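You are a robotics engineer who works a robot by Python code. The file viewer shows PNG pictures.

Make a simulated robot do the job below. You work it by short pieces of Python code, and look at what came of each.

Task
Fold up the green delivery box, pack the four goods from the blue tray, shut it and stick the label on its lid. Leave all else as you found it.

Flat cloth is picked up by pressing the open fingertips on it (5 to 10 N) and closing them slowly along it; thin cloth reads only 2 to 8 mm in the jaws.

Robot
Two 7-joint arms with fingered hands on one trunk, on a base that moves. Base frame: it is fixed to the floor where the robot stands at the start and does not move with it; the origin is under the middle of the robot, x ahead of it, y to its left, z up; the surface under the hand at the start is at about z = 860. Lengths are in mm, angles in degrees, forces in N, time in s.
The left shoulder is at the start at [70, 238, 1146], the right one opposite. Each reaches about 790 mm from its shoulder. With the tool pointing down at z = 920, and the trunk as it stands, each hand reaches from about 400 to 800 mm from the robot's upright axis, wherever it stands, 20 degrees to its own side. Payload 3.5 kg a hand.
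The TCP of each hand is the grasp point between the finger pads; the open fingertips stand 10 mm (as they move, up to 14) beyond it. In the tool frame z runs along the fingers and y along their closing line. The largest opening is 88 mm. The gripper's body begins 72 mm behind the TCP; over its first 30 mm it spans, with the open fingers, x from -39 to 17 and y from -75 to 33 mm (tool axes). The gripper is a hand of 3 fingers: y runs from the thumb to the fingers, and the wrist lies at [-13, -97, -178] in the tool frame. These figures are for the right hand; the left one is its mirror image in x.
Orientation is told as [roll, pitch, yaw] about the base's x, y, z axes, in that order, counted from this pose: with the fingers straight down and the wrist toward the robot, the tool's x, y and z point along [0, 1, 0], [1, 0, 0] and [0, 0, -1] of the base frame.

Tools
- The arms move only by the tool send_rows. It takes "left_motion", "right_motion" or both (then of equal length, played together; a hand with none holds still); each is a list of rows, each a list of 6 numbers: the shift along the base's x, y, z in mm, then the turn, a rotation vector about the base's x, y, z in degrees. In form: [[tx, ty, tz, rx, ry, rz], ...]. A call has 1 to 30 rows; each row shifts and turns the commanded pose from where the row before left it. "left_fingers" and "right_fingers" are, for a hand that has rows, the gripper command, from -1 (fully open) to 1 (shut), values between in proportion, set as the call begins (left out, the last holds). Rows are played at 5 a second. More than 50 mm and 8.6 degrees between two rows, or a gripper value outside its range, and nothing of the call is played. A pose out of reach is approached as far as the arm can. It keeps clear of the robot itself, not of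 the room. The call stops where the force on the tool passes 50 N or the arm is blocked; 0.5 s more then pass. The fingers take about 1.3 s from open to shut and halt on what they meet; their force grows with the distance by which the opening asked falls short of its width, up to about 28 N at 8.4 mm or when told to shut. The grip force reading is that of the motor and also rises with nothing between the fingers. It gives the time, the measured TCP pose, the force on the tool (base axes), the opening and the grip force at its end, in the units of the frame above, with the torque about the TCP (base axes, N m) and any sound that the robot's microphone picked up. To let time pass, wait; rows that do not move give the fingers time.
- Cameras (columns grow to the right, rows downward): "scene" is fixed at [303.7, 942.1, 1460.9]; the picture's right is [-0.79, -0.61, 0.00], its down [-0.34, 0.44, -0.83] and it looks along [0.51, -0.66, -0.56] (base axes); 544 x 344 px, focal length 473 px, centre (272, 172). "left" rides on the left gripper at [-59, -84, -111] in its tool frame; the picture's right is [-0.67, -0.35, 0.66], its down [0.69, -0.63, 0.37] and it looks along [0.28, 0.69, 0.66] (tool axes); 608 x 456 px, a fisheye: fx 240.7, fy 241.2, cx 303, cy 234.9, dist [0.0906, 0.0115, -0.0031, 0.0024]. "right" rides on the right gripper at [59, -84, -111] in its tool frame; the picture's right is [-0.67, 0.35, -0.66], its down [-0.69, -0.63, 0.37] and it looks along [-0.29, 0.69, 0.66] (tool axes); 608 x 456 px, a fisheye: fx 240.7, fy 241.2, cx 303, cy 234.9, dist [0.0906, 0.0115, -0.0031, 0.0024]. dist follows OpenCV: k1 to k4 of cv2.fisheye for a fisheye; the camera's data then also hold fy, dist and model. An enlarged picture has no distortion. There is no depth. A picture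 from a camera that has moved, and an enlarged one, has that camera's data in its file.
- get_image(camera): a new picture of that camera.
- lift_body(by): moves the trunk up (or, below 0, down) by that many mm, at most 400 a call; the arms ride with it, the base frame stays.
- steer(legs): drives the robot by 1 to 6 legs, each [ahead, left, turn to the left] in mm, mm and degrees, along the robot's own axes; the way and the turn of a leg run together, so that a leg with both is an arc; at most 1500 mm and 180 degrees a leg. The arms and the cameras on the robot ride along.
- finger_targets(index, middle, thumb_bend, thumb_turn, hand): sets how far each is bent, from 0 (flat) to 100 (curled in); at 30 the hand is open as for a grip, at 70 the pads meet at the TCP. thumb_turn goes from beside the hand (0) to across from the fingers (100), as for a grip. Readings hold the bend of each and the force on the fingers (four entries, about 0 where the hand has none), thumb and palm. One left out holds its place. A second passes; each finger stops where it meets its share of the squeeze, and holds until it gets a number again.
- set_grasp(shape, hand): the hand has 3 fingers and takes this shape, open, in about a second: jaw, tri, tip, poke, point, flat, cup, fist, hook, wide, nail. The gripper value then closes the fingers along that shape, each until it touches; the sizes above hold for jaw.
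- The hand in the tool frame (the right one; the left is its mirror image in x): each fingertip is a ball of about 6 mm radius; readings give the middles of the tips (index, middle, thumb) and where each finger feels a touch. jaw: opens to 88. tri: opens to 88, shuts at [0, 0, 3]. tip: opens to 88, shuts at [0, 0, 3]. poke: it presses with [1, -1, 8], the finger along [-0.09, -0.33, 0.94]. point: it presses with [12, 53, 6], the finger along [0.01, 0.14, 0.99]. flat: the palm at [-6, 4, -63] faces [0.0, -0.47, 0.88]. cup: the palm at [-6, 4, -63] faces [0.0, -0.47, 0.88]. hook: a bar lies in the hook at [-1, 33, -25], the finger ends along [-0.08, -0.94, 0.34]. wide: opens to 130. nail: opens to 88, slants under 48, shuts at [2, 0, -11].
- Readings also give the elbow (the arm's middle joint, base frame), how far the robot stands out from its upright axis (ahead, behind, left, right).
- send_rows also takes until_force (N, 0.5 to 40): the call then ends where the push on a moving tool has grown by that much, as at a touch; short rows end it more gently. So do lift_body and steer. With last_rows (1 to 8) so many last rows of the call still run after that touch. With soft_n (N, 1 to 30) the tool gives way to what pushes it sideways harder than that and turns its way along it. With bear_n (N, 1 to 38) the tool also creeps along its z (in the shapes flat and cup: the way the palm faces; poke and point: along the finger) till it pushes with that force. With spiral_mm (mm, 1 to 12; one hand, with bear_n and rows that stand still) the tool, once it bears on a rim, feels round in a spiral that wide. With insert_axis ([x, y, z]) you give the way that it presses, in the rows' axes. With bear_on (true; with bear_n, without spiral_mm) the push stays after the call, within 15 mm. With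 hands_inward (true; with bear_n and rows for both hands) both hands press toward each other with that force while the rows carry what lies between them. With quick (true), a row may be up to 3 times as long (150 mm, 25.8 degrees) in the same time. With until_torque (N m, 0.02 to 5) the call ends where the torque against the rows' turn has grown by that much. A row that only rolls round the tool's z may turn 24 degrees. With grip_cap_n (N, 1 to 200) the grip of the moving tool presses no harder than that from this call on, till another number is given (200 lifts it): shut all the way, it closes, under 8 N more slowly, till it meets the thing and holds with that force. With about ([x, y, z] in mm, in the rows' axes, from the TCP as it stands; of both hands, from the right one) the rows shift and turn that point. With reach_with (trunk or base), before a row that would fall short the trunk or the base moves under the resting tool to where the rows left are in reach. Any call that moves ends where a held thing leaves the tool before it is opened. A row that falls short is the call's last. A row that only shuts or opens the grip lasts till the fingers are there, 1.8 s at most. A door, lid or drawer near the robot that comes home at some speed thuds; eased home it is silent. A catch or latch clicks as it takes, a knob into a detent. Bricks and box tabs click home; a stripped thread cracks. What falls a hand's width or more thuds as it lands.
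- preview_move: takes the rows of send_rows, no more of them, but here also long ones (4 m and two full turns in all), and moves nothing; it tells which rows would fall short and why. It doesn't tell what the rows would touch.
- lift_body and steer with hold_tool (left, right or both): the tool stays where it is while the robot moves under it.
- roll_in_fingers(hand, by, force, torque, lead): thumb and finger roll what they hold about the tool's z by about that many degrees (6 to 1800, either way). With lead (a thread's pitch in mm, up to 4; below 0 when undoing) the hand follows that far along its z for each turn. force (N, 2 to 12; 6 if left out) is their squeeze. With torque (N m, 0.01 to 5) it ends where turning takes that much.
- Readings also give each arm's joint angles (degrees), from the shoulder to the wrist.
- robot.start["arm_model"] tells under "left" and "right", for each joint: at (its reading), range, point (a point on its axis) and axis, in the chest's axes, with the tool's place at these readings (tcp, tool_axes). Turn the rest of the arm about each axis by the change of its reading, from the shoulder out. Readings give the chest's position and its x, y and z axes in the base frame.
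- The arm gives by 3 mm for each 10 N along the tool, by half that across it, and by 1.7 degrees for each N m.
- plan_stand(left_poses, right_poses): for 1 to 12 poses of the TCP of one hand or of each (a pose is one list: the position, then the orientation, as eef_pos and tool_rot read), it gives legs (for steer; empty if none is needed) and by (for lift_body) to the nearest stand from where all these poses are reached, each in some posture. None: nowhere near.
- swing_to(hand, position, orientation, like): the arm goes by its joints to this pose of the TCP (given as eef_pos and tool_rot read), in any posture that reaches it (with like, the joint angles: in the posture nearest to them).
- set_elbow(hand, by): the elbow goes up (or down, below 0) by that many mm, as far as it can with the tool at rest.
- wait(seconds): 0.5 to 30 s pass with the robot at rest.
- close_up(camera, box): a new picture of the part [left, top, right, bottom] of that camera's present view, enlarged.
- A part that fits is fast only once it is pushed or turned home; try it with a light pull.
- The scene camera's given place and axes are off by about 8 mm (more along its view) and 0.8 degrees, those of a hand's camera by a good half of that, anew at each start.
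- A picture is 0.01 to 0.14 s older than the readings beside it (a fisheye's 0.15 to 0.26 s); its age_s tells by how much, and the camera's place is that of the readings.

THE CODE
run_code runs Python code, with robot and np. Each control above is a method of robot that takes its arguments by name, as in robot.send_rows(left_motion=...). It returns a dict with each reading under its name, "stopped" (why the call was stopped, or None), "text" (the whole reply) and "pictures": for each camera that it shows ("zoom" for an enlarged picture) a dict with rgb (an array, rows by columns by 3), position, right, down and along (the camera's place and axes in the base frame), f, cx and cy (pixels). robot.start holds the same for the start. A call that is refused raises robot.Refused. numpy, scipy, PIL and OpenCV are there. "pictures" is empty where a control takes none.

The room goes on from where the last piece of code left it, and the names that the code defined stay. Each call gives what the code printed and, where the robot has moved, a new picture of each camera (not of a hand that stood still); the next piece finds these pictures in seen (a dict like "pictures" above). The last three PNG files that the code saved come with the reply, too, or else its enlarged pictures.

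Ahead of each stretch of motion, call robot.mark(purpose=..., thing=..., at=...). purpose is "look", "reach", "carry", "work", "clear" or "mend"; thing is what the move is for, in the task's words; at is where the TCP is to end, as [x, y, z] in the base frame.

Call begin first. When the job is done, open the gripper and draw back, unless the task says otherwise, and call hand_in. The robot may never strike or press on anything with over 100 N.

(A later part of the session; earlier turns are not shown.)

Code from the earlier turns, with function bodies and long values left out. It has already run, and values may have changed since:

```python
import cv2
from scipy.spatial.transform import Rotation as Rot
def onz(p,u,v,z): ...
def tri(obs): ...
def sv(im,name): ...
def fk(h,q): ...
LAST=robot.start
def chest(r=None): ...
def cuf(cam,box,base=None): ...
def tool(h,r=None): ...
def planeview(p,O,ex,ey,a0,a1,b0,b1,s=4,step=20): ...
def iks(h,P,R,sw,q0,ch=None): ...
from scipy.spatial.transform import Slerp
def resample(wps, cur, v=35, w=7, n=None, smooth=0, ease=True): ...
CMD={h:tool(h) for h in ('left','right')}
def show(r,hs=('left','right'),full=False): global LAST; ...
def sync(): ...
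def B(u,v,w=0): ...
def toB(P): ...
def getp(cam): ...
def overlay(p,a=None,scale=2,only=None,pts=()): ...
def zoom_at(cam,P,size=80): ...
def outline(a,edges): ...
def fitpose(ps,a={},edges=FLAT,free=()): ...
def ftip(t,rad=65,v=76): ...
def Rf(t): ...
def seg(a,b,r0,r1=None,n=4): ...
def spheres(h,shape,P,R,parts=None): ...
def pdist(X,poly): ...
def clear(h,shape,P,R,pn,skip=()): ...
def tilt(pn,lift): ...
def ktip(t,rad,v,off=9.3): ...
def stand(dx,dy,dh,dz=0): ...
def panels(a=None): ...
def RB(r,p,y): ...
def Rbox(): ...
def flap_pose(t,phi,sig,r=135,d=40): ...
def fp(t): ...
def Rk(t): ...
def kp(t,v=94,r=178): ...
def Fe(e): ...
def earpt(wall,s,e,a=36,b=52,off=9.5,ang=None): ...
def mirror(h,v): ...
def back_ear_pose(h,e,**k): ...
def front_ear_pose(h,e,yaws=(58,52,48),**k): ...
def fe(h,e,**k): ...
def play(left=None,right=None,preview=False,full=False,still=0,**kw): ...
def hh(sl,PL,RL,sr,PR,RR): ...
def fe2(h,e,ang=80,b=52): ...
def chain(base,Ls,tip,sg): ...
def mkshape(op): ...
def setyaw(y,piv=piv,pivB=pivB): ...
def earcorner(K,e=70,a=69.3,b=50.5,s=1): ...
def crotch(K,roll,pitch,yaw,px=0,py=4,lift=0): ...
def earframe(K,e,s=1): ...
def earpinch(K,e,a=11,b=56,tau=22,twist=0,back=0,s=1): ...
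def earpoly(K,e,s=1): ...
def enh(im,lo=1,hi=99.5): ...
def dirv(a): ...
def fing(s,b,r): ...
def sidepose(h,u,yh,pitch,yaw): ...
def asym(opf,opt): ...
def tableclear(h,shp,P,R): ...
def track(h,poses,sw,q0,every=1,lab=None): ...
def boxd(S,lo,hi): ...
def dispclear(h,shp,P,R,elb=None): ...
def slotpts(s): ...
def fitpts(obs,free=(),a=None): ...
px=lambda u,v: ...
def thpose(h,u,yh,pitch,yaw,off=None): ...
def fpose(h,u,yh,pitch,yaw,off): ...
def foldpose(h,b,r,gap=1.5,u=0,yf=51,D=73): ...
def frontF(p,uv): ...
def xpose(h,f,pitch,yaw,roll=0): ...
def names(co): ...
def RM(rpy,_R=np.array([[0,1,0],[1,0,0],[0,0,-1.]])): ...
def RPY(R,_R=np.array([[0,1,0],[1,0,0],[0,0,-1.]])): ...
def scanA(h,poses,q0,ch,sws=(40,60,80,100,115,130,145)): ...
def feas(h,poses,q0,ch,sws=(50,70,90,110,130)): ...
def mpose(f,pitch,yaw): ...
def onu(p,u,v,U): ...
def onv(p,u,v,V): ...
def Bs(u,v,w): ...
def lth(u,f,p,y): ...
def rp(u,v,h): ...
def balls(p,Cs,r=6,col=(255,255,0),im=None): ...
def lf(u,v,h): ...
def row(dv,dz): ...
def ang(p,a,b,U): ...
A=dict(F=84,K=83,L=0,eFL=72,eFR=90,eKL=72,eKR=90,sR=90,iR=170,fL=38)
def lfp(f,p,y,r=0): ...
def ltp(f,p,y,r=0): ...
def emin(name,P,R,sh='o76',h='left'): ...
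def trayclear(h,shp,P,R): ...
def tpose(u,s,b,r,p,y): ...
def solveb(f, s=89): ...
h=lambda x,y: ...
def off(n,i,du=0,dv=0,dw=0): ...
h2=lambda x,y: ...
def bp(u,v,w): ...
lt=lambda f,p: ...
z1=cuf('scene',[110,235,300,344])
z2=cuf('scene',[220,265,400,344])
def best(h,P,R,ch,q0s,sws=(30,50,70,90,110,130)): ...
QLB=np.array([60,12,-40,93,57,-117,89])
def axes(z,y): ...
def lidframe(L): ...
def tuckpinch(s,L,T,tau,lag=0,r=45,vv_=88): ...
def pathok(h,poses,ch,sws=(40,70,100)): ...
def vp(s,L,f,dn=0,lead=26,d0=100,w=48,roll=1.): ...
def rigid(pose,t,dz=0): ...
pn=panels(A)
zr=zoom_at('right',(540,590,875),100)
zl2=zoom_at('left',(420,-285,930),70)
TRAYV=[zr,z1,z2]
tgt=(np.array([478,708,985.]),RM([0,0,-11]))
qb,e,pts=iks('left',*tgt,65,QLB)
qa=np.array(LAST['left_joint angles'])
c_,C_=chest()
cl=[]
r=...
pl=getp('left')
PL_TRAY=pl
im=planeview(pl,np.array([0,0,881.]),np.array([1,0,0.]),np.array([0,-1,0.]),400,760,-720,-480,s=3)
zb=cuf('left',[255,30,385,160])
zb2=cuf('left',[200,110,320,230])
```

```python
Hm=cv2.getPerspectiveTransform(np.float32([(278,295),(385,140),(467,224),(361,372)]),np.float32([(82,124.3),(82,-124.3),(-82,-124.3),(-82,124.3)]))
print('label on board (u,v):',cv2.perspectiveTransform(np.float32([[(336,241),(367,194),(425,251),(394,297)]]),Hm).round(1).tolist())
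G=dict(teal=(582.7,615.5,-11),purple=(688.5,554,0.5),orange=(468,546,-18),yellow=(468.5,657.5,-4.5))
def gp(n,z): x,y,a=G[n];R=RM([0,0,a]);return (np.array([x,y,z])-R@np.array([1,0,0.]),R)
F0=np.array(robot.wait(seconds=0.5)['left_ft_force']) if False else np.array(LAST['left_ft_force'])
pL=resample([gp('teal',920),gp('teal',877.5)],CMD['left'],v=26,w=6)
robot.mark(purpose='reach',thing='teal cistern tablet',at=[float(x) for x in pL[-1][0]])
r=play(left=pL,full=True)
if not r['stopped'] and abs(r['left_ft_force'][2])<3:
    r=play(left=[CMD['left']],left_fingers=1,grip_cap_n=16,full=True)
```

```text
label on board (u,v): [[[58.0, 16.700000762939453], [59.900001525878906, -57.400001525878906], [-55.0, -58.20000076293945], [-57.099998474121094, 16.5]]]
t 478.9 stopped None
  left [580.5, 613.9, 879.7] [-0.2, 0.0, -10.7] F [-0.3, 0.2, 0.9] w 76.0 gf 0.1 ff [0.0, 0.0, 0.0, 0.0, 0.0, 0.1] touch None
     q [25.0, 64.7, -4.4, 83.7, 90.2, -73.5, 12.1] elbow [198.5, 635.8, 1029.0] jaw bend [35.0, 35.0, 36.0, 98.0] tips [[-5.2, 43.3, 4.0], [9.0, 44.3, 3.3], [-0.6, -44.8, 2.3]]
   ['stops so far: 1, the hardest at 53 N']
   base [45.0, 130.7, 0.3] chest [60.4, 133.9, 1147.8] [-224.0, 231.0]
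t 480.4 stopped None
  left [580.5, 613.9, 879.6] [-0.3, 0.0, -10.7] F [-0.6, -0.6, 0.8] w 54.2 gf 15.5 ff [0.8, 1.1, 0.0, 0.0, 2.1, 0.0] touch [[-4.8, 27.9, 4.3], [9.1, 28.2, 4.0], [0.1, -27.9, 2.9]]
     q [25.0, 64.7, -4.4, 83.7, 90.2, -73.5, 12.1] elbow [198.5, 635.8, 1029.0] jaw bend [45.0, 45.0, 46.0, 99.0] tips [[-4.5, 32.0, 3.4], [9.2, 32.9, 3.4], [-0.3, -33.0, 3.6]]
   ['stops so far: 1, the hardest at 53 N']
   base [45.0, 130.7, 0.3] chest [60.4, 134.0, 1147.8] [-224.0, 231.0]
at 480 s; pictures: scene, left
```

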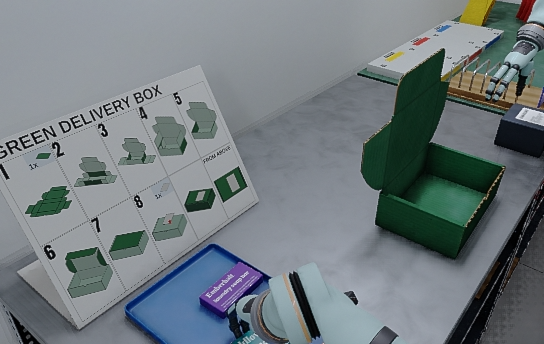

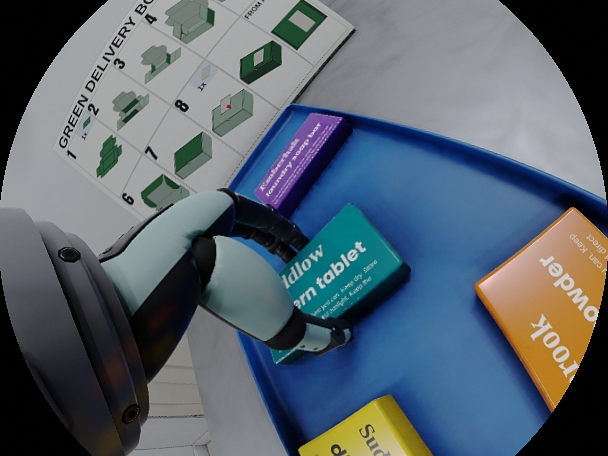

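```python
def carry_path(P0,R0c,uv,z_end,yaw_end=0,zc=985):
    R1=RB(0,0,yaw_end);Pe=B(uv[0],uv[1],0)-R1@np.array([1,0,0.]);Pe[2]=z_end
    Rm=Slerp([0,1],Rot.from_matrix([R0c,R1]))(0.6).as_matrix()
    wps=[(P0+[0,0,45],R0c),(np.array([P0[0]*.75+505*.25,P0[1]-50,zc-15]),R0c),(np.array([505,340,zc]),Rm),(np.array([Pe[0]-2,Pe[1]+12,zc]),R1),(np.array([Pe[0],Pe[1],zc-30]),R1),(Pe,R1)]
    return resample(wps,(P0,R0c),v=40,w=6,smooth=1)
pL=carry_path(*CMD['left'],(10,-48),925)
pn=panels(A)
def held_clear(P,R,hx,hy,zb=17):
    S=np.array([P+R@np.array([a*hx+1,b*hy,zb]) for a in (-1,0,1) for b in (-1,1)]);return round(float(min(pdist(S,p).min() for n,p in pn.items() if n!='base')-1.6))
print(len(pL),[(min(clear('left','o60',P,R,pn,skip=('base',)).values(),key=lambda x:x[1])[1],held_clear(P,R,50,27)) for P,R in pL])
r=play(left=pL,preview=True)
if 'every row is in reach' in r['text']:
    robot.mark(purpose='carry',thing='teal cistern tablet',at=[float(x) for x in B(10,-48,16)])
    r=play(left=pL,full=True)
```

```text
18 [(32, 284), (60, 263), (85, 233), (99, 200), (105, 167), (107, 136), (110, 110), (91, 89), (70, 62), (58, 33), (42, 29), (35, 28), (31, 28), (30, 38), (28, 49), (26, 37), (23, 19), (22, 16)]
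18 rows: every row is in reach
left fingertips at the last pose, as now bent (base frame): [[551.0, 71.0, 922.0], [551.0, 85.0, 922.0], [485.0, 76.0, 923.0]]
t 484.5 stopped None
  left [516.3, 74.3, 926.8] [0.2, 0.1, 0.0] F [1.3, -0.1, -1.1] w 48.9 gf 15.9 ff [9.4, 5.9, 0.0, 0.1, 15.4, 0.2] touch [[-4.6, 29.6, 3.8], [8.8, 28.6, 3.5], [-1.2, -26.9, 2.7]]
     q [78.6, 19.7, -64.1, 102.4, 79.6, -125.1, 130.3] elbow [405.2, 370.0, 1065.6] jaw bend [46.0, 46.0, 50.0, 99.0] tips [[-5.0, 32.4, 4.6], [8.5, 32.0, 3.2], [-1.1, -30.9, 3.4]]
   ['stops so far: 1, the hardest at 53 N']
   base [45.0, 130.7, 0.3] chest [60.2, 130.3, 1146.9] [-224.0, 231.0]
at 485 s; pictures: scene, left
```

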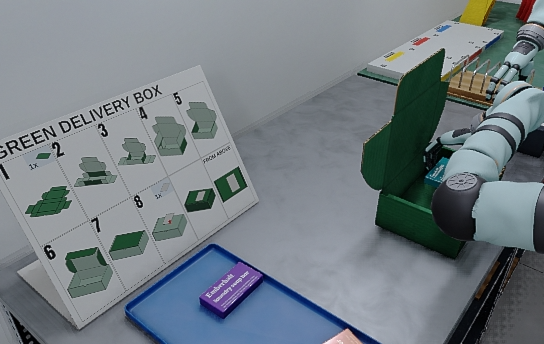

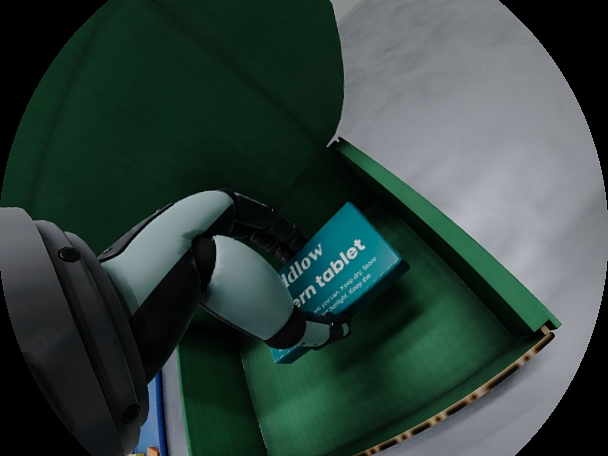

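```python
P,R=CMD['left']
pL=resample([(np.array([P[0]+1,P[1]+3,877.3]),R)],CMD['left'],v=14)
robot.mark(purpose='carry',thing='teal cistern tablet',at=[float(x) for x in pL[-1][0]])
r=play(left=pL)
def back_path(P0,R0c,dest,zc=975,hold=2):
    Pd,Rd=dest;Rm=Slerp([0,1],Rot.from_matrix([R0c,Rd]))(0.4).as_matrix()
    wps=[(np.array([P0[0],P0[1],zc-30]),R0c),(np.array([P0[0]-3,P0[1]+25,zc]),R0c),(np.array([505,335,zc]),Rm),(np.array([Pd[0]*.85+505*.15,Pd[1]-35,zc-10]),Rd),(Pd,Rd)]
    return [(P0,R0c)]*hold+resample(wps,(P0,R0c),v=42,w=6,smooth=1)
if not r['stopped'] and r['left_ft_force'][2]<8:
    pL=back_path(*CMD['left'],gp('purple',925))
    print([min(clear('left','o76',P,R,pn,skip=('base',)).values(),key=lambda x:x[1])[1] for P,R in pL])
    r=play(left=pL,preview=True)
    if 'every row is in reach' in r['text']:
        robot.mark(purpose='reach',thing='purple laundry soap bar',at=[float(x) for x in gp('purple',877)[0]])
        r=play(left=pL,left_fingers=1-2*74/88,full=True)
        im=planeview(getp('left'),np.array([0,0,881.]),np.array([1,0,0.]),np.array([0,-1,0.]),600,760,-640,-480,s=4);sv(im,'a.png')
```

```text
t 486.0 stopped None
  left [516.7, 76.4, 879.5] [0.1, 0.0, 0.0] F [0.7, -1.0, 1.9] w 48.5 gf 16.3 ff [9.8, 6.3, 0.0, 0.0, 15.4, 0.1] touch [[-4.9, 29.1, 4.3], [8.8, 29.4, 2.8], [0.2, -26.6, 2.4]]
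   ['stops so far: 1, the hardest at 53 N']
[9, 9, 14, 17, 20, 23, 25, 27, 27, 46, 55, 62, 82, 102, 100, 98, 90, 73, 57]
19 rows: every row is in reach
left fingertips at the last pose, as now bent (base frame): [[720.0, 548.0, 922.0], [720.0, 562.0, 923.0], [658.0, 552.0, 923.0]]
t 491.3 stopped None
  left [686.6, 554.5, 927.2] [0.2, 0.1, 0.3] F [0.0, -0.4, -0.6] w 76.2 gf 0.1 ff [0.1, 0.0, 0.0, 0.0, 0.1, 0.0] touch None
     q [53.0, 58.5, -24.2, 70.1, 79.7, -77.3, 32.9] elbow [303.1, 586.1, 1060.6] jaw bend [36.0, 36.0, 36.0, 98.0] tips [[-5.3, 43.8, 3.6], [8.3, 43.0, 4.2], [-1.3, -44.0, 3.1]]
   ['stops so far: 1, the hardest at 53 N']
   base [45.0, 130.7, 0.3] chest [61.4, 132.9, 1145.9] [-224.0, 231.0]
at 491 s; pictures: scene, left, a.png
```

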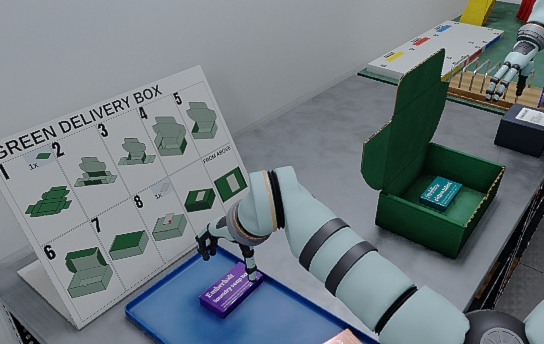

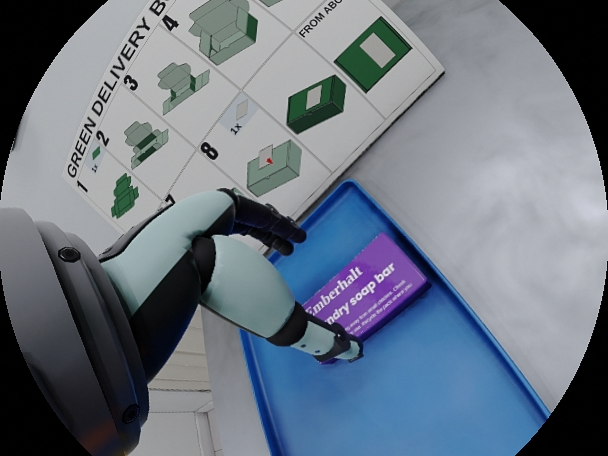

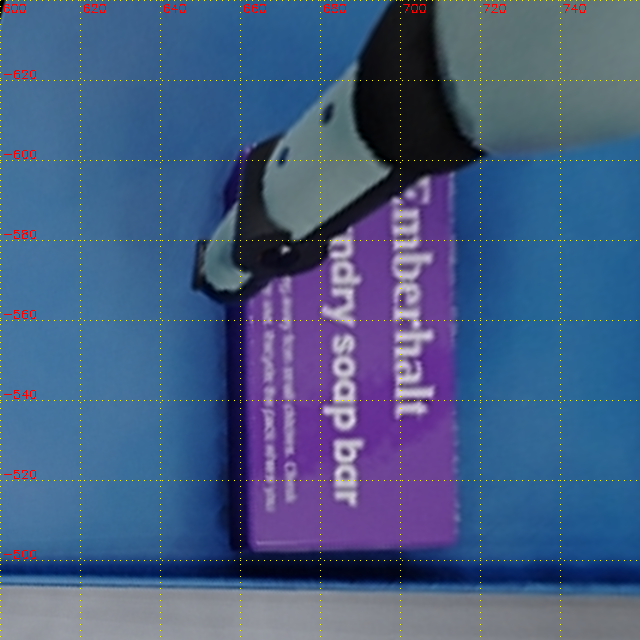

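```python
G['purple']=(689,553,0.5)
pL=resample([gp('purple',876)],CMD['left'],v=20)
robot.mark(purpose='reach',thing='purple laundry soap bar',at=[float(x) for x in pL[-1][0]])
r=play(left=pL);ok=not r['stopped'] and abs(r['left_ft_force'][2])<3
if ok:
    r=play(left=[CMD['left']],left_fingers=1,grip_cap_n=16);ok=44<r['left_gripper_width']<58
if ok:
    pL=carry_path(*CMD['left'],(10,-46),903)
    r=play(left=pL,preview=True)
    if 'every row is in reach' in r['text']:
        robot.mark(purpose='carry',thing='purple laundry soap bar',at=[float(x) for x in B(10,-46,32)])
        r=play(left=pL,full=True)
```

```text
t 492.5 stopped None
  left [686.3, 551.7, 878.5] [0.2, 0.1, 0.3] F [-0.2, -0.3, -0.9] w 76.2 gf 0.1 ff [0.1, 0.0, 0.0, 0.1, 0.1, 0.1] touch None
   ['stops so far: 1, the hardest at 53 N']
t 494.4 stopped None
  left [686.3, 551.8, 878.6] [0.1, 0.2, 0.4] F [-0.4, 0.5, -0.1] w 52.6 gf 14.5 ff [0.3, 0.0, 0.0, 0.0, 0.2, 0.0] touch [[-5.5, 22.8, 3.0], None, [0.4, -28.9, 2.7]]
   ['stops so far: 1, the hardest at 53 N']
18 rows: every row is in reach
left fingertips at the last pose, as now bent (base frame): [[546.0, 73.0, 901.0], [547.0, 87.0, 900.0], [482.0, 78.0, 901.0]]
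t 499.0 stopped None
  left [520.0, 79.2, 904.1] [0.2, 0.1, 0.1] F [0.5, 0.0, -1.1] w 44.2 gf 15.5 ff [9.4, 5.5, 0.0, 0.0, 14.8, 0.1] touch [[-5.4, 22.2, 3.1], [9.0, 23.8, 2.9], [-0.1, -29.0, 3.6]]
     q [76.0, 20.2, -65.8, 101.8, 74.9, -121.2, 127.8] elbow [400.1, 377.9, 1051.2] jaw bend [52.0, 52.0, 49.0, 100.0] tips [[-5.2, 26.1, 3.4], [9.3, 25.4, 2.9], [0.0, -33.2, 2.6]]
   ['stops so far: 1, the hardest at 53 N']
   base [45.0, 130.7, 0.3] chest [60.8, 130.6, 1147.3] [-224.0, 231.0]
at 499 s; pictures: scene, left
```

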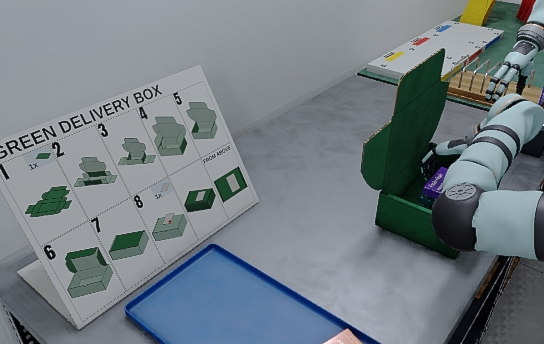

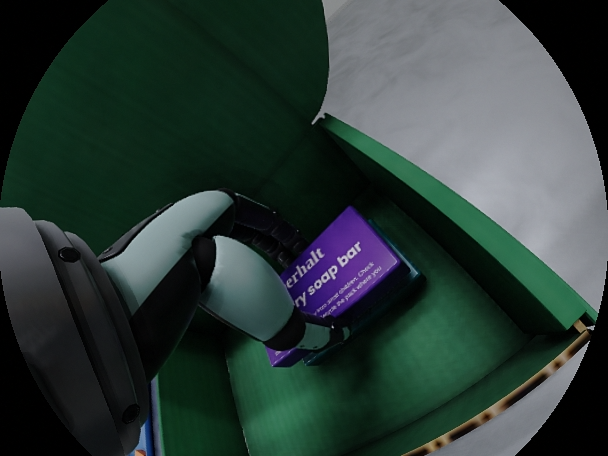

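```python
P,R=CMD['left']
pL=resample([(P+[0,-1,-13],R)],CMD['left'],v=3.5,ease=False)
robot.mark(purpose='carry',thing='purple laundry soap bar',at=[float(x) for x in P+[0,-1,-8]])
r=play(left=pL,until_force=2.5)
pL=back_path(*CMD['left'],gp('yellow',945))
print([min(clear('left','o76',P,R,pn,skip=('base',)).values(),key=lambda x:x[1])[1] for P,R in pL])
ok=LAST['left_eef_pos'][2]<900
r=play(left=pL,preview=True)
if ok and 'every row is in reach' in r['text']:
    robot.mark(purpose='reach',thing='yellow dishwash bar',at=[float(x) for x in gp('yellow',880)[0]])
    r=play(left=pL,left_fingers=1-2*72/88,full=True)
    r=show(robot.set_grasp(shape='wide',hand='left'),('left',),True)
    im=planeview(getp('left'),np.array([0,0,884.]),np.array([1,0,0.]),np.array([0,-1,0.]),380,560,-720,-560,s=4);sv(im,'a.png')
```

```text
t 500.7 stopped stopped in row 4 (left hand): the force on the tool changed by as much as was asked; the commanded pose now lies on the row's line, as far along as the tool got
  left [519.0, 77.3, 893.7] [0.2, 0.1, 0.1] F [-0.2, 0.2, 0.6] w 44.2 gf 15.6 ff [9.4, 5.5, 0.0, 0.0, 14.9, 0.1] touch [[-5.0, 23.0, 3.6], [9.3, 23.8, 3.3], [-0.2, -28.7, 3.1]]
   ['stops so far: 1, the hardest at 53 N']
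[14, 14, 15, 18, 21, 24, 25, 27, 33, 54, 76, 104, 103, 101, 100, 99, 95, 87, 77]
19 rows: every row is in reach
left fingertips at the last pose, as now bent (base frame): [[493.0, 649.0, 941.0], [494.0, 663.0, 941.0], [434.0, 659.0, 941.0]]
t 506.5 stopped None
  left [465.6, 656.7, 944.9] [-0.1, 0.0, -4.6] F [-0.1, 0.6, 0.2] w 72.8 gf 0.0 ff [0.1, 0.0, 0.0, 0.0, 0.1, 0.1] touch None
     q [-15.5, 83.5, 23.6, 102.6, 102.3, -63.9, 18.2] elbow [80.4, 673.5, 1119.1] jaw bend [37.0, 37.0, 37.0, 98.0] tips [[-4.9, 41.6, 3.1], [9.6, 41.7, 2.7], [-0.5, -43.4, 3.0]]
   ['stops so far: 1, the hardest at 53 N']
   base [45.0, 130.7, 0.3] chest [59.8, 133.5, 1147.1] [-225.0, 230.0]
t 507.4 stopped None
  left [467.2, 655.2, 945.4] [-0.1, 0.0, -4.6] F [-0.2, -0.8, -0.7] w 128.6 gf 0.1 ff [0.0, 0.0, 0.1, 0.0, 0.1, 0.0] touch None
     q [-15.4, 83.5, 23.4, 102.5, 102.2, -63.8, 18.2] elbow [82.7, 674.7, 1119.4] wide bend [13.0, 17.0, 0.0, 100.0] tips [[-5.0, 70.6, -12.4], [9.9, 69.3, -10.2], [0.6, -70.1, -10.5]]
   ['stops so far: 1, the hardest at 53 N']
   base [45.0, 130.7, 0.3] chest [59.8, 133.3, 1147.1] [-225.0, 230.0]
at 507 s; pictures: scene, left, a.png
```

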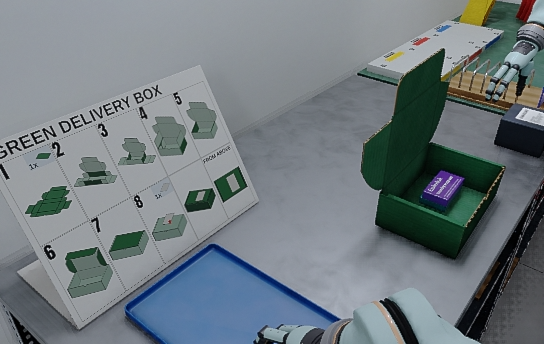

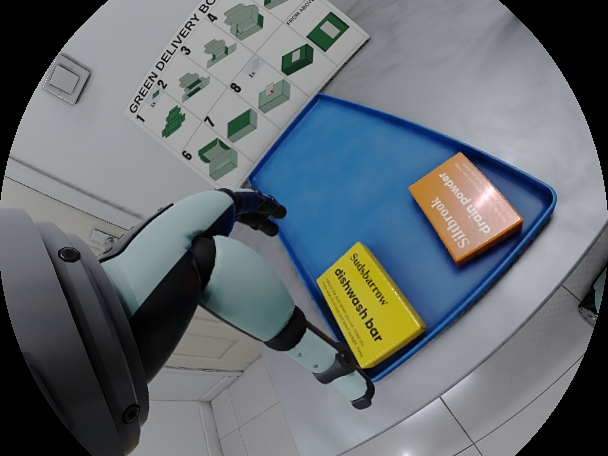

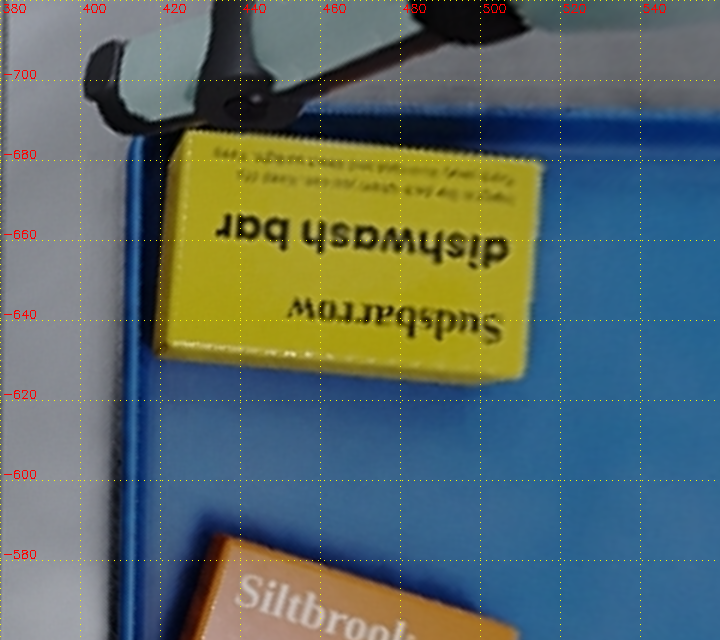

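```python
pl=getp('left')
zy=cuf('left',[300,225,460,385]);sv(zy['rgb'],'a.png')
zo=cuf('left',[400,130,570,300]);sv(zo['rgb'],'b.png')
zr0=TRAYV[0]
for a,b in (((358,241),(277,246)),((426,326),(163,123)),((366,368),(182,95)),((317,281),(288,212))): print(tri([(pl,*a),(zr0,*b)]))
print(tri([(pl,358,241),(PL_TRAY,431,375)]),tri([(pl,317,281),(PL_TRAY,378,413)]))
print('rim',[onz(pl,*p,z).round(1).tolist() for z in (872,876,880) for p in ((400,365),(480,297))])
print('rim side',[(z,onz(pl,450,146,z).round(1)[1],onz(PL_TRAY,540,263,z).round(1)[1],onz(z2,*h2(600,470),z).round(1)[1],onz(zr0,200,334,z).round(1)[1]) for z in (870,873,876,879)])
```

```text
(array([509.3, 625.5, 885.2]), [0.5193001348917257, 0.519300134891712])
(array([419.9, 630.3, 885.2]), [0.40626129678537104, 0.40626129678538364])
(array([425.1, 683.2, 885.7]), [1.0320192514677486, 1.0320192514677096])
(array([513.3, 678.8, 885. ]), [0.45951635749118713, 0.45951635749112657])
(array([508.6, 623.6, 886.1]), [1.9196389086822252, 1.9196389086818668]) (array([514.8, 679.8, 882.2]), [0.0815252765214516, 0.08152527652140965])
rim [[412.9, 665.2, 872.0], [410.6, 591.2, 872.0], [412.3, 664.0, 876.0], [410.0, 591.5, 876.0], [411.7, 662.7, 880.0], [409.4, 591.9, 880.0]]
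rim side [(870, np.float64(503.0), np.float64(498.8), np.float64(497.3), np.float64(501.2)), (873, np.float64(504.7), np.float64(499.8), np.float64(499.6), np.float64(494.5)), (876, np.float64(506.4), np.float64(500.7), np.float64(501.9), np.float64(487.8)), (879, np.float64(508.0), np.float64(501.7), np.float64(504.1), np.float64(481.1))]
at 507 s; pictures: a.png, b.png
```

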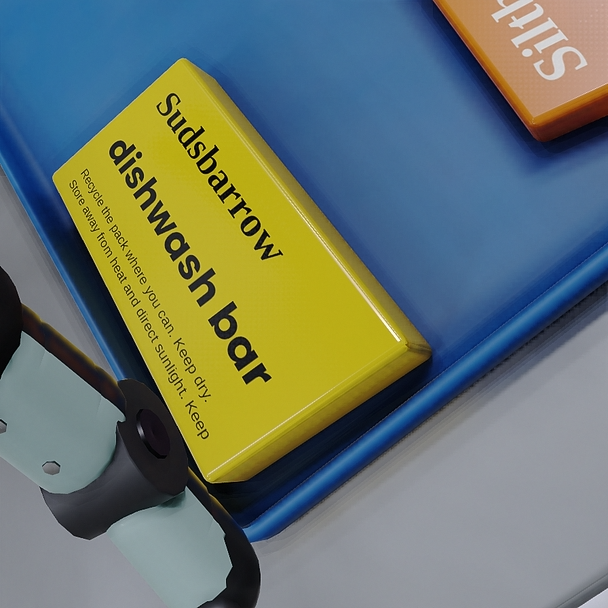

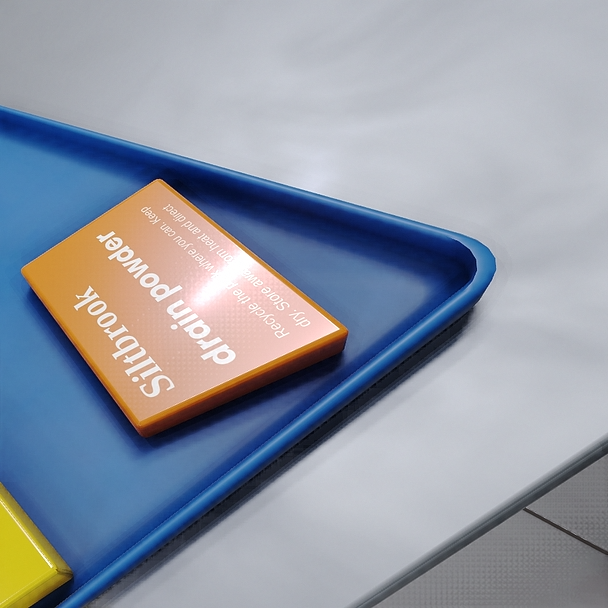

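```python
G['yellow']=(468,654.5,-4)
pL=resample([gp('yellow',879)],CMD['left'],v=20)
robot.mark(purpose='reach',thing='yellow dishwash bar',at=[float(x) for x in pL[-1][0]])
r=play(left=pL,left_fingers=1-2*106/130,full=True);ok=not r['stopped'] and abs(r['left_ft_force'][2])<3
if ok:
    r=play(left=[CMD['left']],left_fingers=1,grip_cap_n=16,full=True);ok=82<r['left_gripper_width']<94
pL=carry_path(*CMD['left'],(-3,52),892)
print([(min(clear('left','o88',P,R,pn,skip=('base',)).values(),key=lambda x:x[1])[1],held_clear(P,R,27,45,18)) for P,R in pL],clear('left','o100',B(-3,51,17),RB(0,0,0),pn,skip=('base',)))
r=play(left=pL,preview=True)
```

```text
t 508.9 stopped None
  left [465.2, 653.3, 877.5] [-0.2, 0.1, -4.0] F [-0.3, -0.8, 0.6] w 107.7 gf 0.0 ff [0.0, 0.1, 0.0, 0.1, 0.1, 0.1] touch None
     q [-10.8, 76.9, 13.0, 101.5, 92.4, -58.3, 16.7] elbow [81.0, 670.8, 1079.9] wide bend [26.0, 25.0, 0.0, 100.0] tips [[-4.5, 57.9, -3.0], [8.7, 57.8, -1.8], [-0.3, -59.0, -3.1]]
   ['stops so far: 1, the hardest at 53 N']
   base [45.0, 130.7, 0.3] chest [59.6, 133.3, 1147.5] [-225.0, 230.0]
t 510.5 stopped None
  left [466.4, 650.8, 879.9] [-0.3, 0.3, -4.0] F [0.7, 0.1, 5.8] w 90.1 gf 5.6 ff [4.8, 0.5, 0.0, 0.0, 7.3, 0.1] touch [[-5.3, 39.8, -4.7], [8.7, 41.2, 3.9], [0.1, -52.1, 1.0]]
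     q [-10.5, 77.2, 12.8, 101.4, 92.6, -58.5, 17.0] elbow [82.8, 666.9, 1081.2] wide bend [32.0, 33.0, 20.0, 97.0] tips [[-4.9, 47.4, 3.0], [9.0, 45.6, 4.3], [-0.1, -54.6, -1.6]]
   ['stops so far: 1, the hardest at 53 N']
   base [45.0, 130.7, 0.3] chest [57.6, 132.3, 1147.6] [-225.0, 230.0]
[(34, 357), (63, 337), (88, 306), (101, 270), (106, 234), (108, 197), (110, 162), (112, 128), (94, 97), (66, 70), (50, 42), (38, 27), (31, 28), (30, 24), (23, 31), (21, 31), (20, 30)] {'idx': ('table', 15), 'mid': ('table', 15), 'th': ('F', 14), 'palm': ('iL', 41), 'body': ('F', 25)}
17 rows: every row is in reach
left fingertips at the last pose, as now bent (base frame): [[551.0, 171.0, 888.0], [550.0, 185.0, 887.0], [449.0, 176.0, 892.0]]
at 510 s; pictures: scene, left
```

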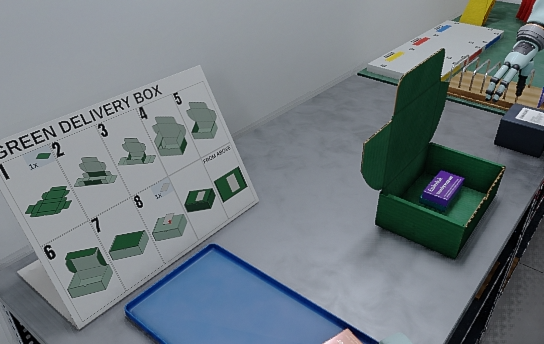

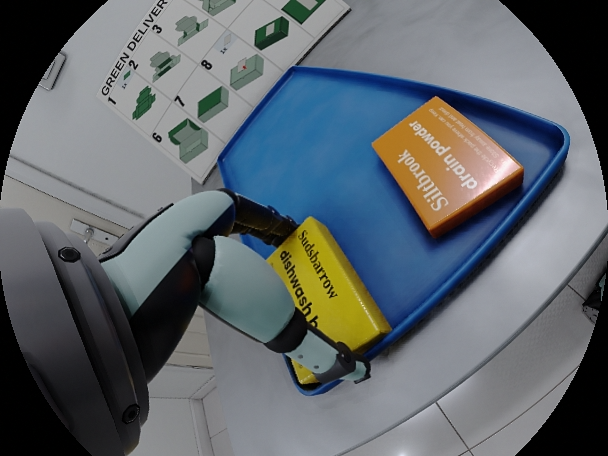

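```python
P,R=CMD['left']
pL=[(P+[0,0,dz],R) for dz in (2.5,5,11,22)]
robot.mark(purpose='carry',thing='yellow dishwash bar',at=[float(x) for x in B(-1,52,18)])
r=play(left=pL,full=True)
ok=not r['stopped'] and 80<r['left_gripper_width']<94 and r['left_finger forces'][4]>5
print(ok)
```

```text
t 511.7 stopped None
  left [467.5, 651.3, 900.5] [-0.1, 0.1, -4.1] F [-1.1, -0.4, -1.8] w 85.7 gf 15.3 ff [10.8, 5.2, 0.0, 0.0, 15.7, 0.1] touch [[-4.4, 41.8, -4.4], [8.0, 43.4, 2.6], [-1.2, -47.3, -2.5]]
     q [-11.9, 79.4, 15.7, 102.5, 95.0, -59.8, 18.2] elbow [85.8, 668.2, 1094.6] wide bend [34.0, 33.0, 37.0, 97.0] tips [[-4.4, 45.5, 2.7], [9.3, 46.6, 3.1], [-0.6, -51.1, -0.6]]
   ['stops so far: 1, the hardest at 53 N']
   base [45.0, 130.7, 0.3] chest [59.6, 133.8, 1146.6] [-225.0, 230.0]
True
at 512 s; pictures: scene, left
```

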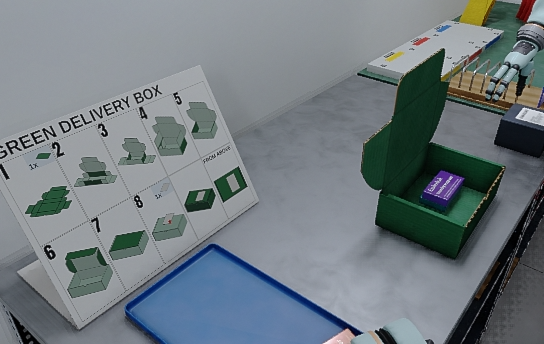

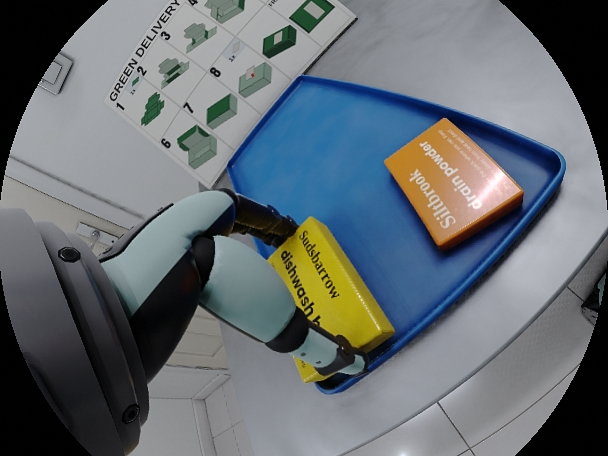

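```python
def carry2(P0,R0c,uv,z_end,zc=985,up=20):
    R1=RB(0,0,0);Pe=B(uv[0],uv[1],0)-R1@np.array([1,0,0.]);Pe[2]=z_end
    Rm=Slerp([0,1],Rot.from_matrix([R0c,R1]))(0.7).as_matrix()
    wps=[(P0+[0,0,up],R0c),(np.array([P0[0]*.75+500*.25,P0[1]-60,zc-15]),R0c),(np.array([498,340,zc]),Rm),(np.array([Pe[0]-1,Pe[1]+12,zc]),R1),(np.array([Pe[0],Pe[1],zc-30]),R1),(Pe,R1)]
    return resample(wps,(P0,R0c),v=40,w=6,smooth=1)
pL=carry2(*CMD['left'],(-1,50),888)
r=play(left=pL)
if not r['stopped']:
    P,R=CMD['left'];r=play(left=resample([(P+[0,0,-14],R)],CMD['left'],v=3.5,ease=False),until_force=2.5)
    print(toB(tool('left')[0]))
    if r['stopped'] and 'changed by' in r['stopped']:
        pL=back_path(*CMD['left'],gp('orange',925))
        print([min(clear('left','o100',P,R,pn,skip=('base',)).values(),key=lambda x:x[1])[1] for P,R in pL])
        robot.mark(purpose='reach',thing='orange drain powder pack',at=[float(x) for x in gp('orange',877)[0]])
        r=play(left=pL,left_fingers=1-2*100/130,full=True)
        im=planeview(getp('left'),np.array([0,0,880.]),np.array([1,0,0.]),np.array([0,-1,0.]),380,560,-620,-470,s=4);sv(im,'a.png')
```

```text
t 516.6 stopped None
  left [503.6, 173.6, 886.3] [-0.1, 0.0, -0.2] F [0.0, -0.6, -1.3] w 79.6 gf 15.8 ff [10.7, 6.4, 0.1, 0.0, 16.2, 0.1] touch [[-5.1, 40.2, -3.9], [9.0, 41.4, 4.2], [-0.7, -48.8, -0.1]]
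   ['stops so far: 1, the hardest at 53 N']
t 517.7 stopped stopped in row 3 (left hand): the force on the tool changed by as much as was asked; the commanded pose now lies on the row's line, as far along as the tool got
  left [504.5, 173.2, 882.9] [0.0, 0.1, -0.2] F [-0.2, 0.6, -0.2] w 79.6 gf 16.2 ff [10.3, 6.4, 0.0, 0.0, 17.1, 0.1] touch [[-4.7, 41.7, -3.6], [8.7, 42.0, 3.4], [-0.9, -48.4, -1.1]]
   ['stops so far: 1, the hardest at 53 N']
[-3.5 48.2 19.6]
[13, 13, 14, 15, 25, 26, 33, 45, 65, 93, 104, 102, 94, 77, 60]
t 522.3 stopped None
  left [469.9, 545.1, 925.8] [0.0, 0.2, -17.9] F [0.3, -0.4, 0.9] w 99.7 gf 0.0 ff [0.1, 0.1, 0.1, 0.0, 0.0, 0.0] touch None
     q [-7.8, 91.2, 7.0, 116.1, 96.3, -52.2, 22.2] elbow [109.2, 675.7, 1146.7] wide bend [27.0, 26.0, 7.0, 99.0] tips [[-5.1, 54.7, -0.7], [9.2, 56.4, 0.5], [0.2, -56.6, -1.8]]
   ['stops so far: 1, the hardest at 53 N']
   base [45.0, 130.7, 0.3] chest [59.1, 131.7, 1147.8] [-224.0, 230.0]
at 522 s; pictures: scene, left, a.png
```

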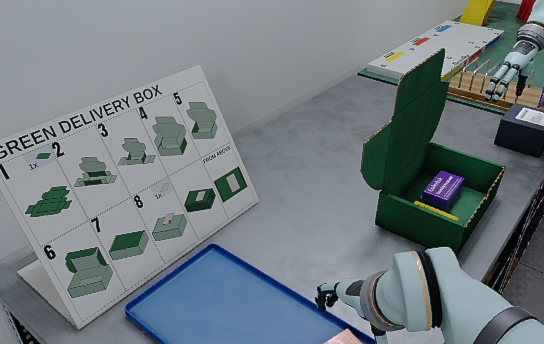

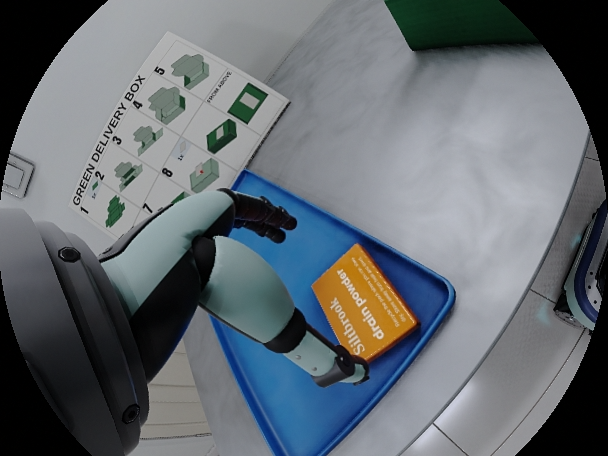

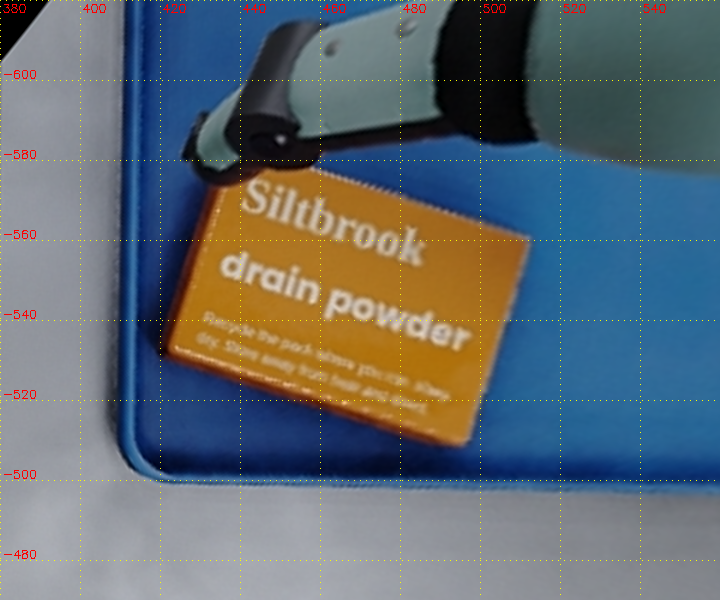

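```python
G['orange']=(469.3,545.6,-17.3)
pL=resample([gp('orange',877)],CMD['left'],v=16)
robot.mark(purpose='reach',thing='orange drain powder pack',at=[float(x) for x in pL[-1][0]])
r=play(left=pL,left_fingers=1-2*92/130,full=True);ok=not r['stopped'] and abs(r['left_ft_force'][2])<3
if ok:
    r=play(left=[CMD['left']],left_fingers=1,grip_cap_n=14);ok=70<r['left_gripper_width']<84
if ok:
    P,R=CMD['left'];pL=[(P+[0,0,2],R),(P+[0,0,8],R)];pL+=carry2(*pL[-1],(-2,51),908,up=30)
    robot.mark(purpose='carry',thing='orange drain powder pack',at=[float(x) for x in B(-2,51,36)])
    r=play(left=pL,full=True)
```

```text
t 523.8 stopped None
  left [470.9, 546.5, 878.6] [0.0, 0.5, -17.5] F [0.8, -0.4, 6.2] w 91.8 gf 0.0 ff [0.1, 0.0, 0.1, 0.1, 5.8, 0.0] touch [None, None, [-2.4, -60.4, 3.8]]
     q [-2.4, 85.6, -2.8, 114.2, 88.4, -50.6, 22.4] elbow [115.4, 672.8, 1114.9] wide bend [30.0, 29.0, 35.0, 98.0] tips [[-4.8, 51.5, 1.3], [9.0, 51.2, 2.1], [1.9, -54.5, 0.1]]
   ['stops so far: 1, the hardest at 53 N']
   base [45.1, 130.7, 0.3] chest [58.8, 132.3, 1148.2] [-224.0, 230.0]
at 524 s; pictures: scene, left
```

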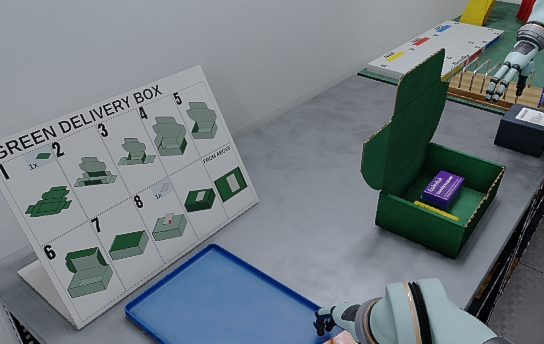

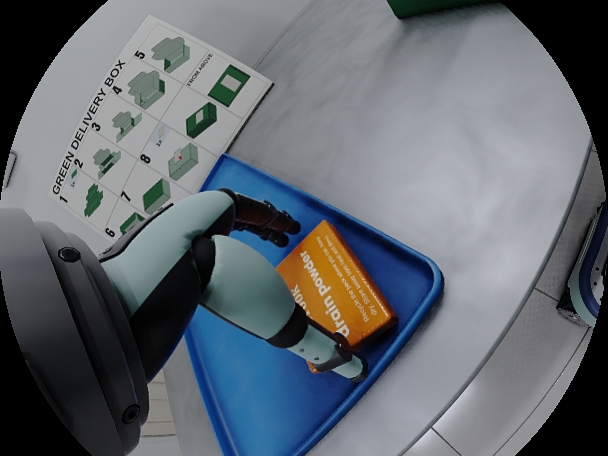

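```python
P,R=CMD['left'];P=P+R[:,1]*3.5
r=play(left=[(P,R)],left_fingers=1,grip_cap_n=14,still=3);ok=68<r['left_gripper_width']<84 and r['left_gripper_force']>8
if ok:
    P,R=CMD['left'];pL=[(P+[0,0,2],R),(P+[0,0,8],R)];pL+=carry2(*pL[-1],(-2,51),908,up=30)
    robot.mark(purpose='carry',thing='orange drain powder pack',at=[float(x) for x in B(-2,51,36)])
    r=play(left=pL,full=True)
```

```text
t 525.8 stopped None
  left [473.5, 544.3, 876.5] [0.1, 0.1, -17.5] F [-0.8, 0.3, 1.6] w 76.4 gf 14.3 ff [8.1, 5.0, 0.0, 0.1, 13.0, 0.0] touch [[-5.1, 38.7, 1.0], [9.7, 38.1, 3.4], [0.2, -42.6, -0.9]]
   ['stops so far: 1, the hardest at 53 N']
t 530.3 stopped None
  left [506.4, 177.8, 910.1] [-0.1, -0.2, 0.0] F [0.6, -0.6, 0.8] w 76.6 gf 14.1 ff [7.2, 4.6, 0.1, 0.1, 11.5, 0.0] touch [[-5.1, 37.2, 2.9], [10.7, 36.9, 4.1], [0.4, -43.2, 0.6]]
     q [70.4, 38.3, -63.4, 119.9, 76.8, -120.0, 126.7] elbow [384.1, 474.9, 1053.9] wide bend [38.0, 38.0, 33.0, 98.0] tips [[-5.1, 40.7, 4.5], [10.2, 41.1, 2.9], [-0.1, -46.4, 1.7]]
   ['stops so far: 1, the hardest at 53 N']
   base [45.0, 130.7, 0.3] chest [60.0, 131.1, 1146.9] [-224.0, 230.0]
at 530 s; pictures: scene, left
```

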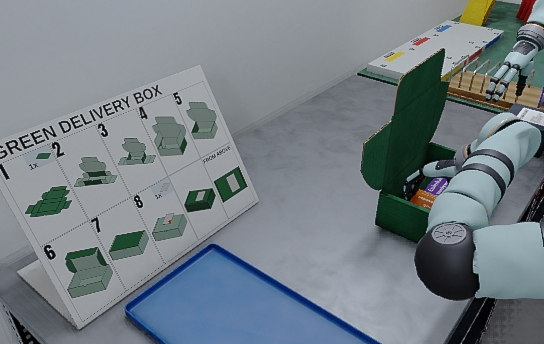

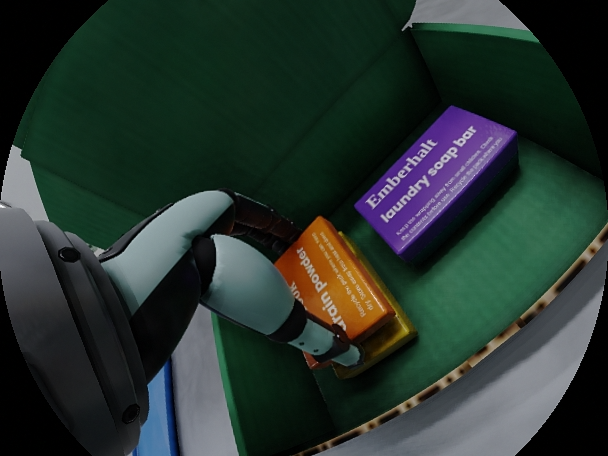

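```python
P,R=CMD['left'];pL=[(P+[0,-1.5,-4],R)];pL+=resample([(P+[0,-2,-17],R)],pL[0],v=3.5,ease=False)
r=play(left=pL,until_force=2.5)
print(toB(tool('left')[0]))
pr=getp('right');ps=getp('scene');pl=getp('left')
zs=zoom_at('scene',B(60,0,150),330)
sv(overlay(zs,A,2,only=['L','T','fL','fR','K','sR']),'a.png');sv(overlay(pr,A,2,only=['L','T','fL','fR','K','sR','F']),'b.png');sv(overlay(pl,A,2,only=['L','T','fL','fR','K']),'c.png')
```

```text
t 531.8 stopped stopped in row 5 (left hand): the force on the tool changed by as much as was asked; the commanded pose now lies on the row's line, as far along as the tool got
  left [507.3, 174.3, 897.7] [-0.2, -0.1, 0.0] F [-0.4, -0.4, 0.7] w 77.3 gf 13.9 ff [7.4, 4.4, 0.0, 0.0, 12.0, 0.0] touch [[-4.9, 37.2, 1.6], [10.2, 37.5, 3.6], [0.7, -43.1, 0.4]]
   ['stops so far: 1, the hardest at 53 N']
[-0.7 49.3 34.4]
at 532 s; pictures: scene, left, a.png, b.png, c.png
```

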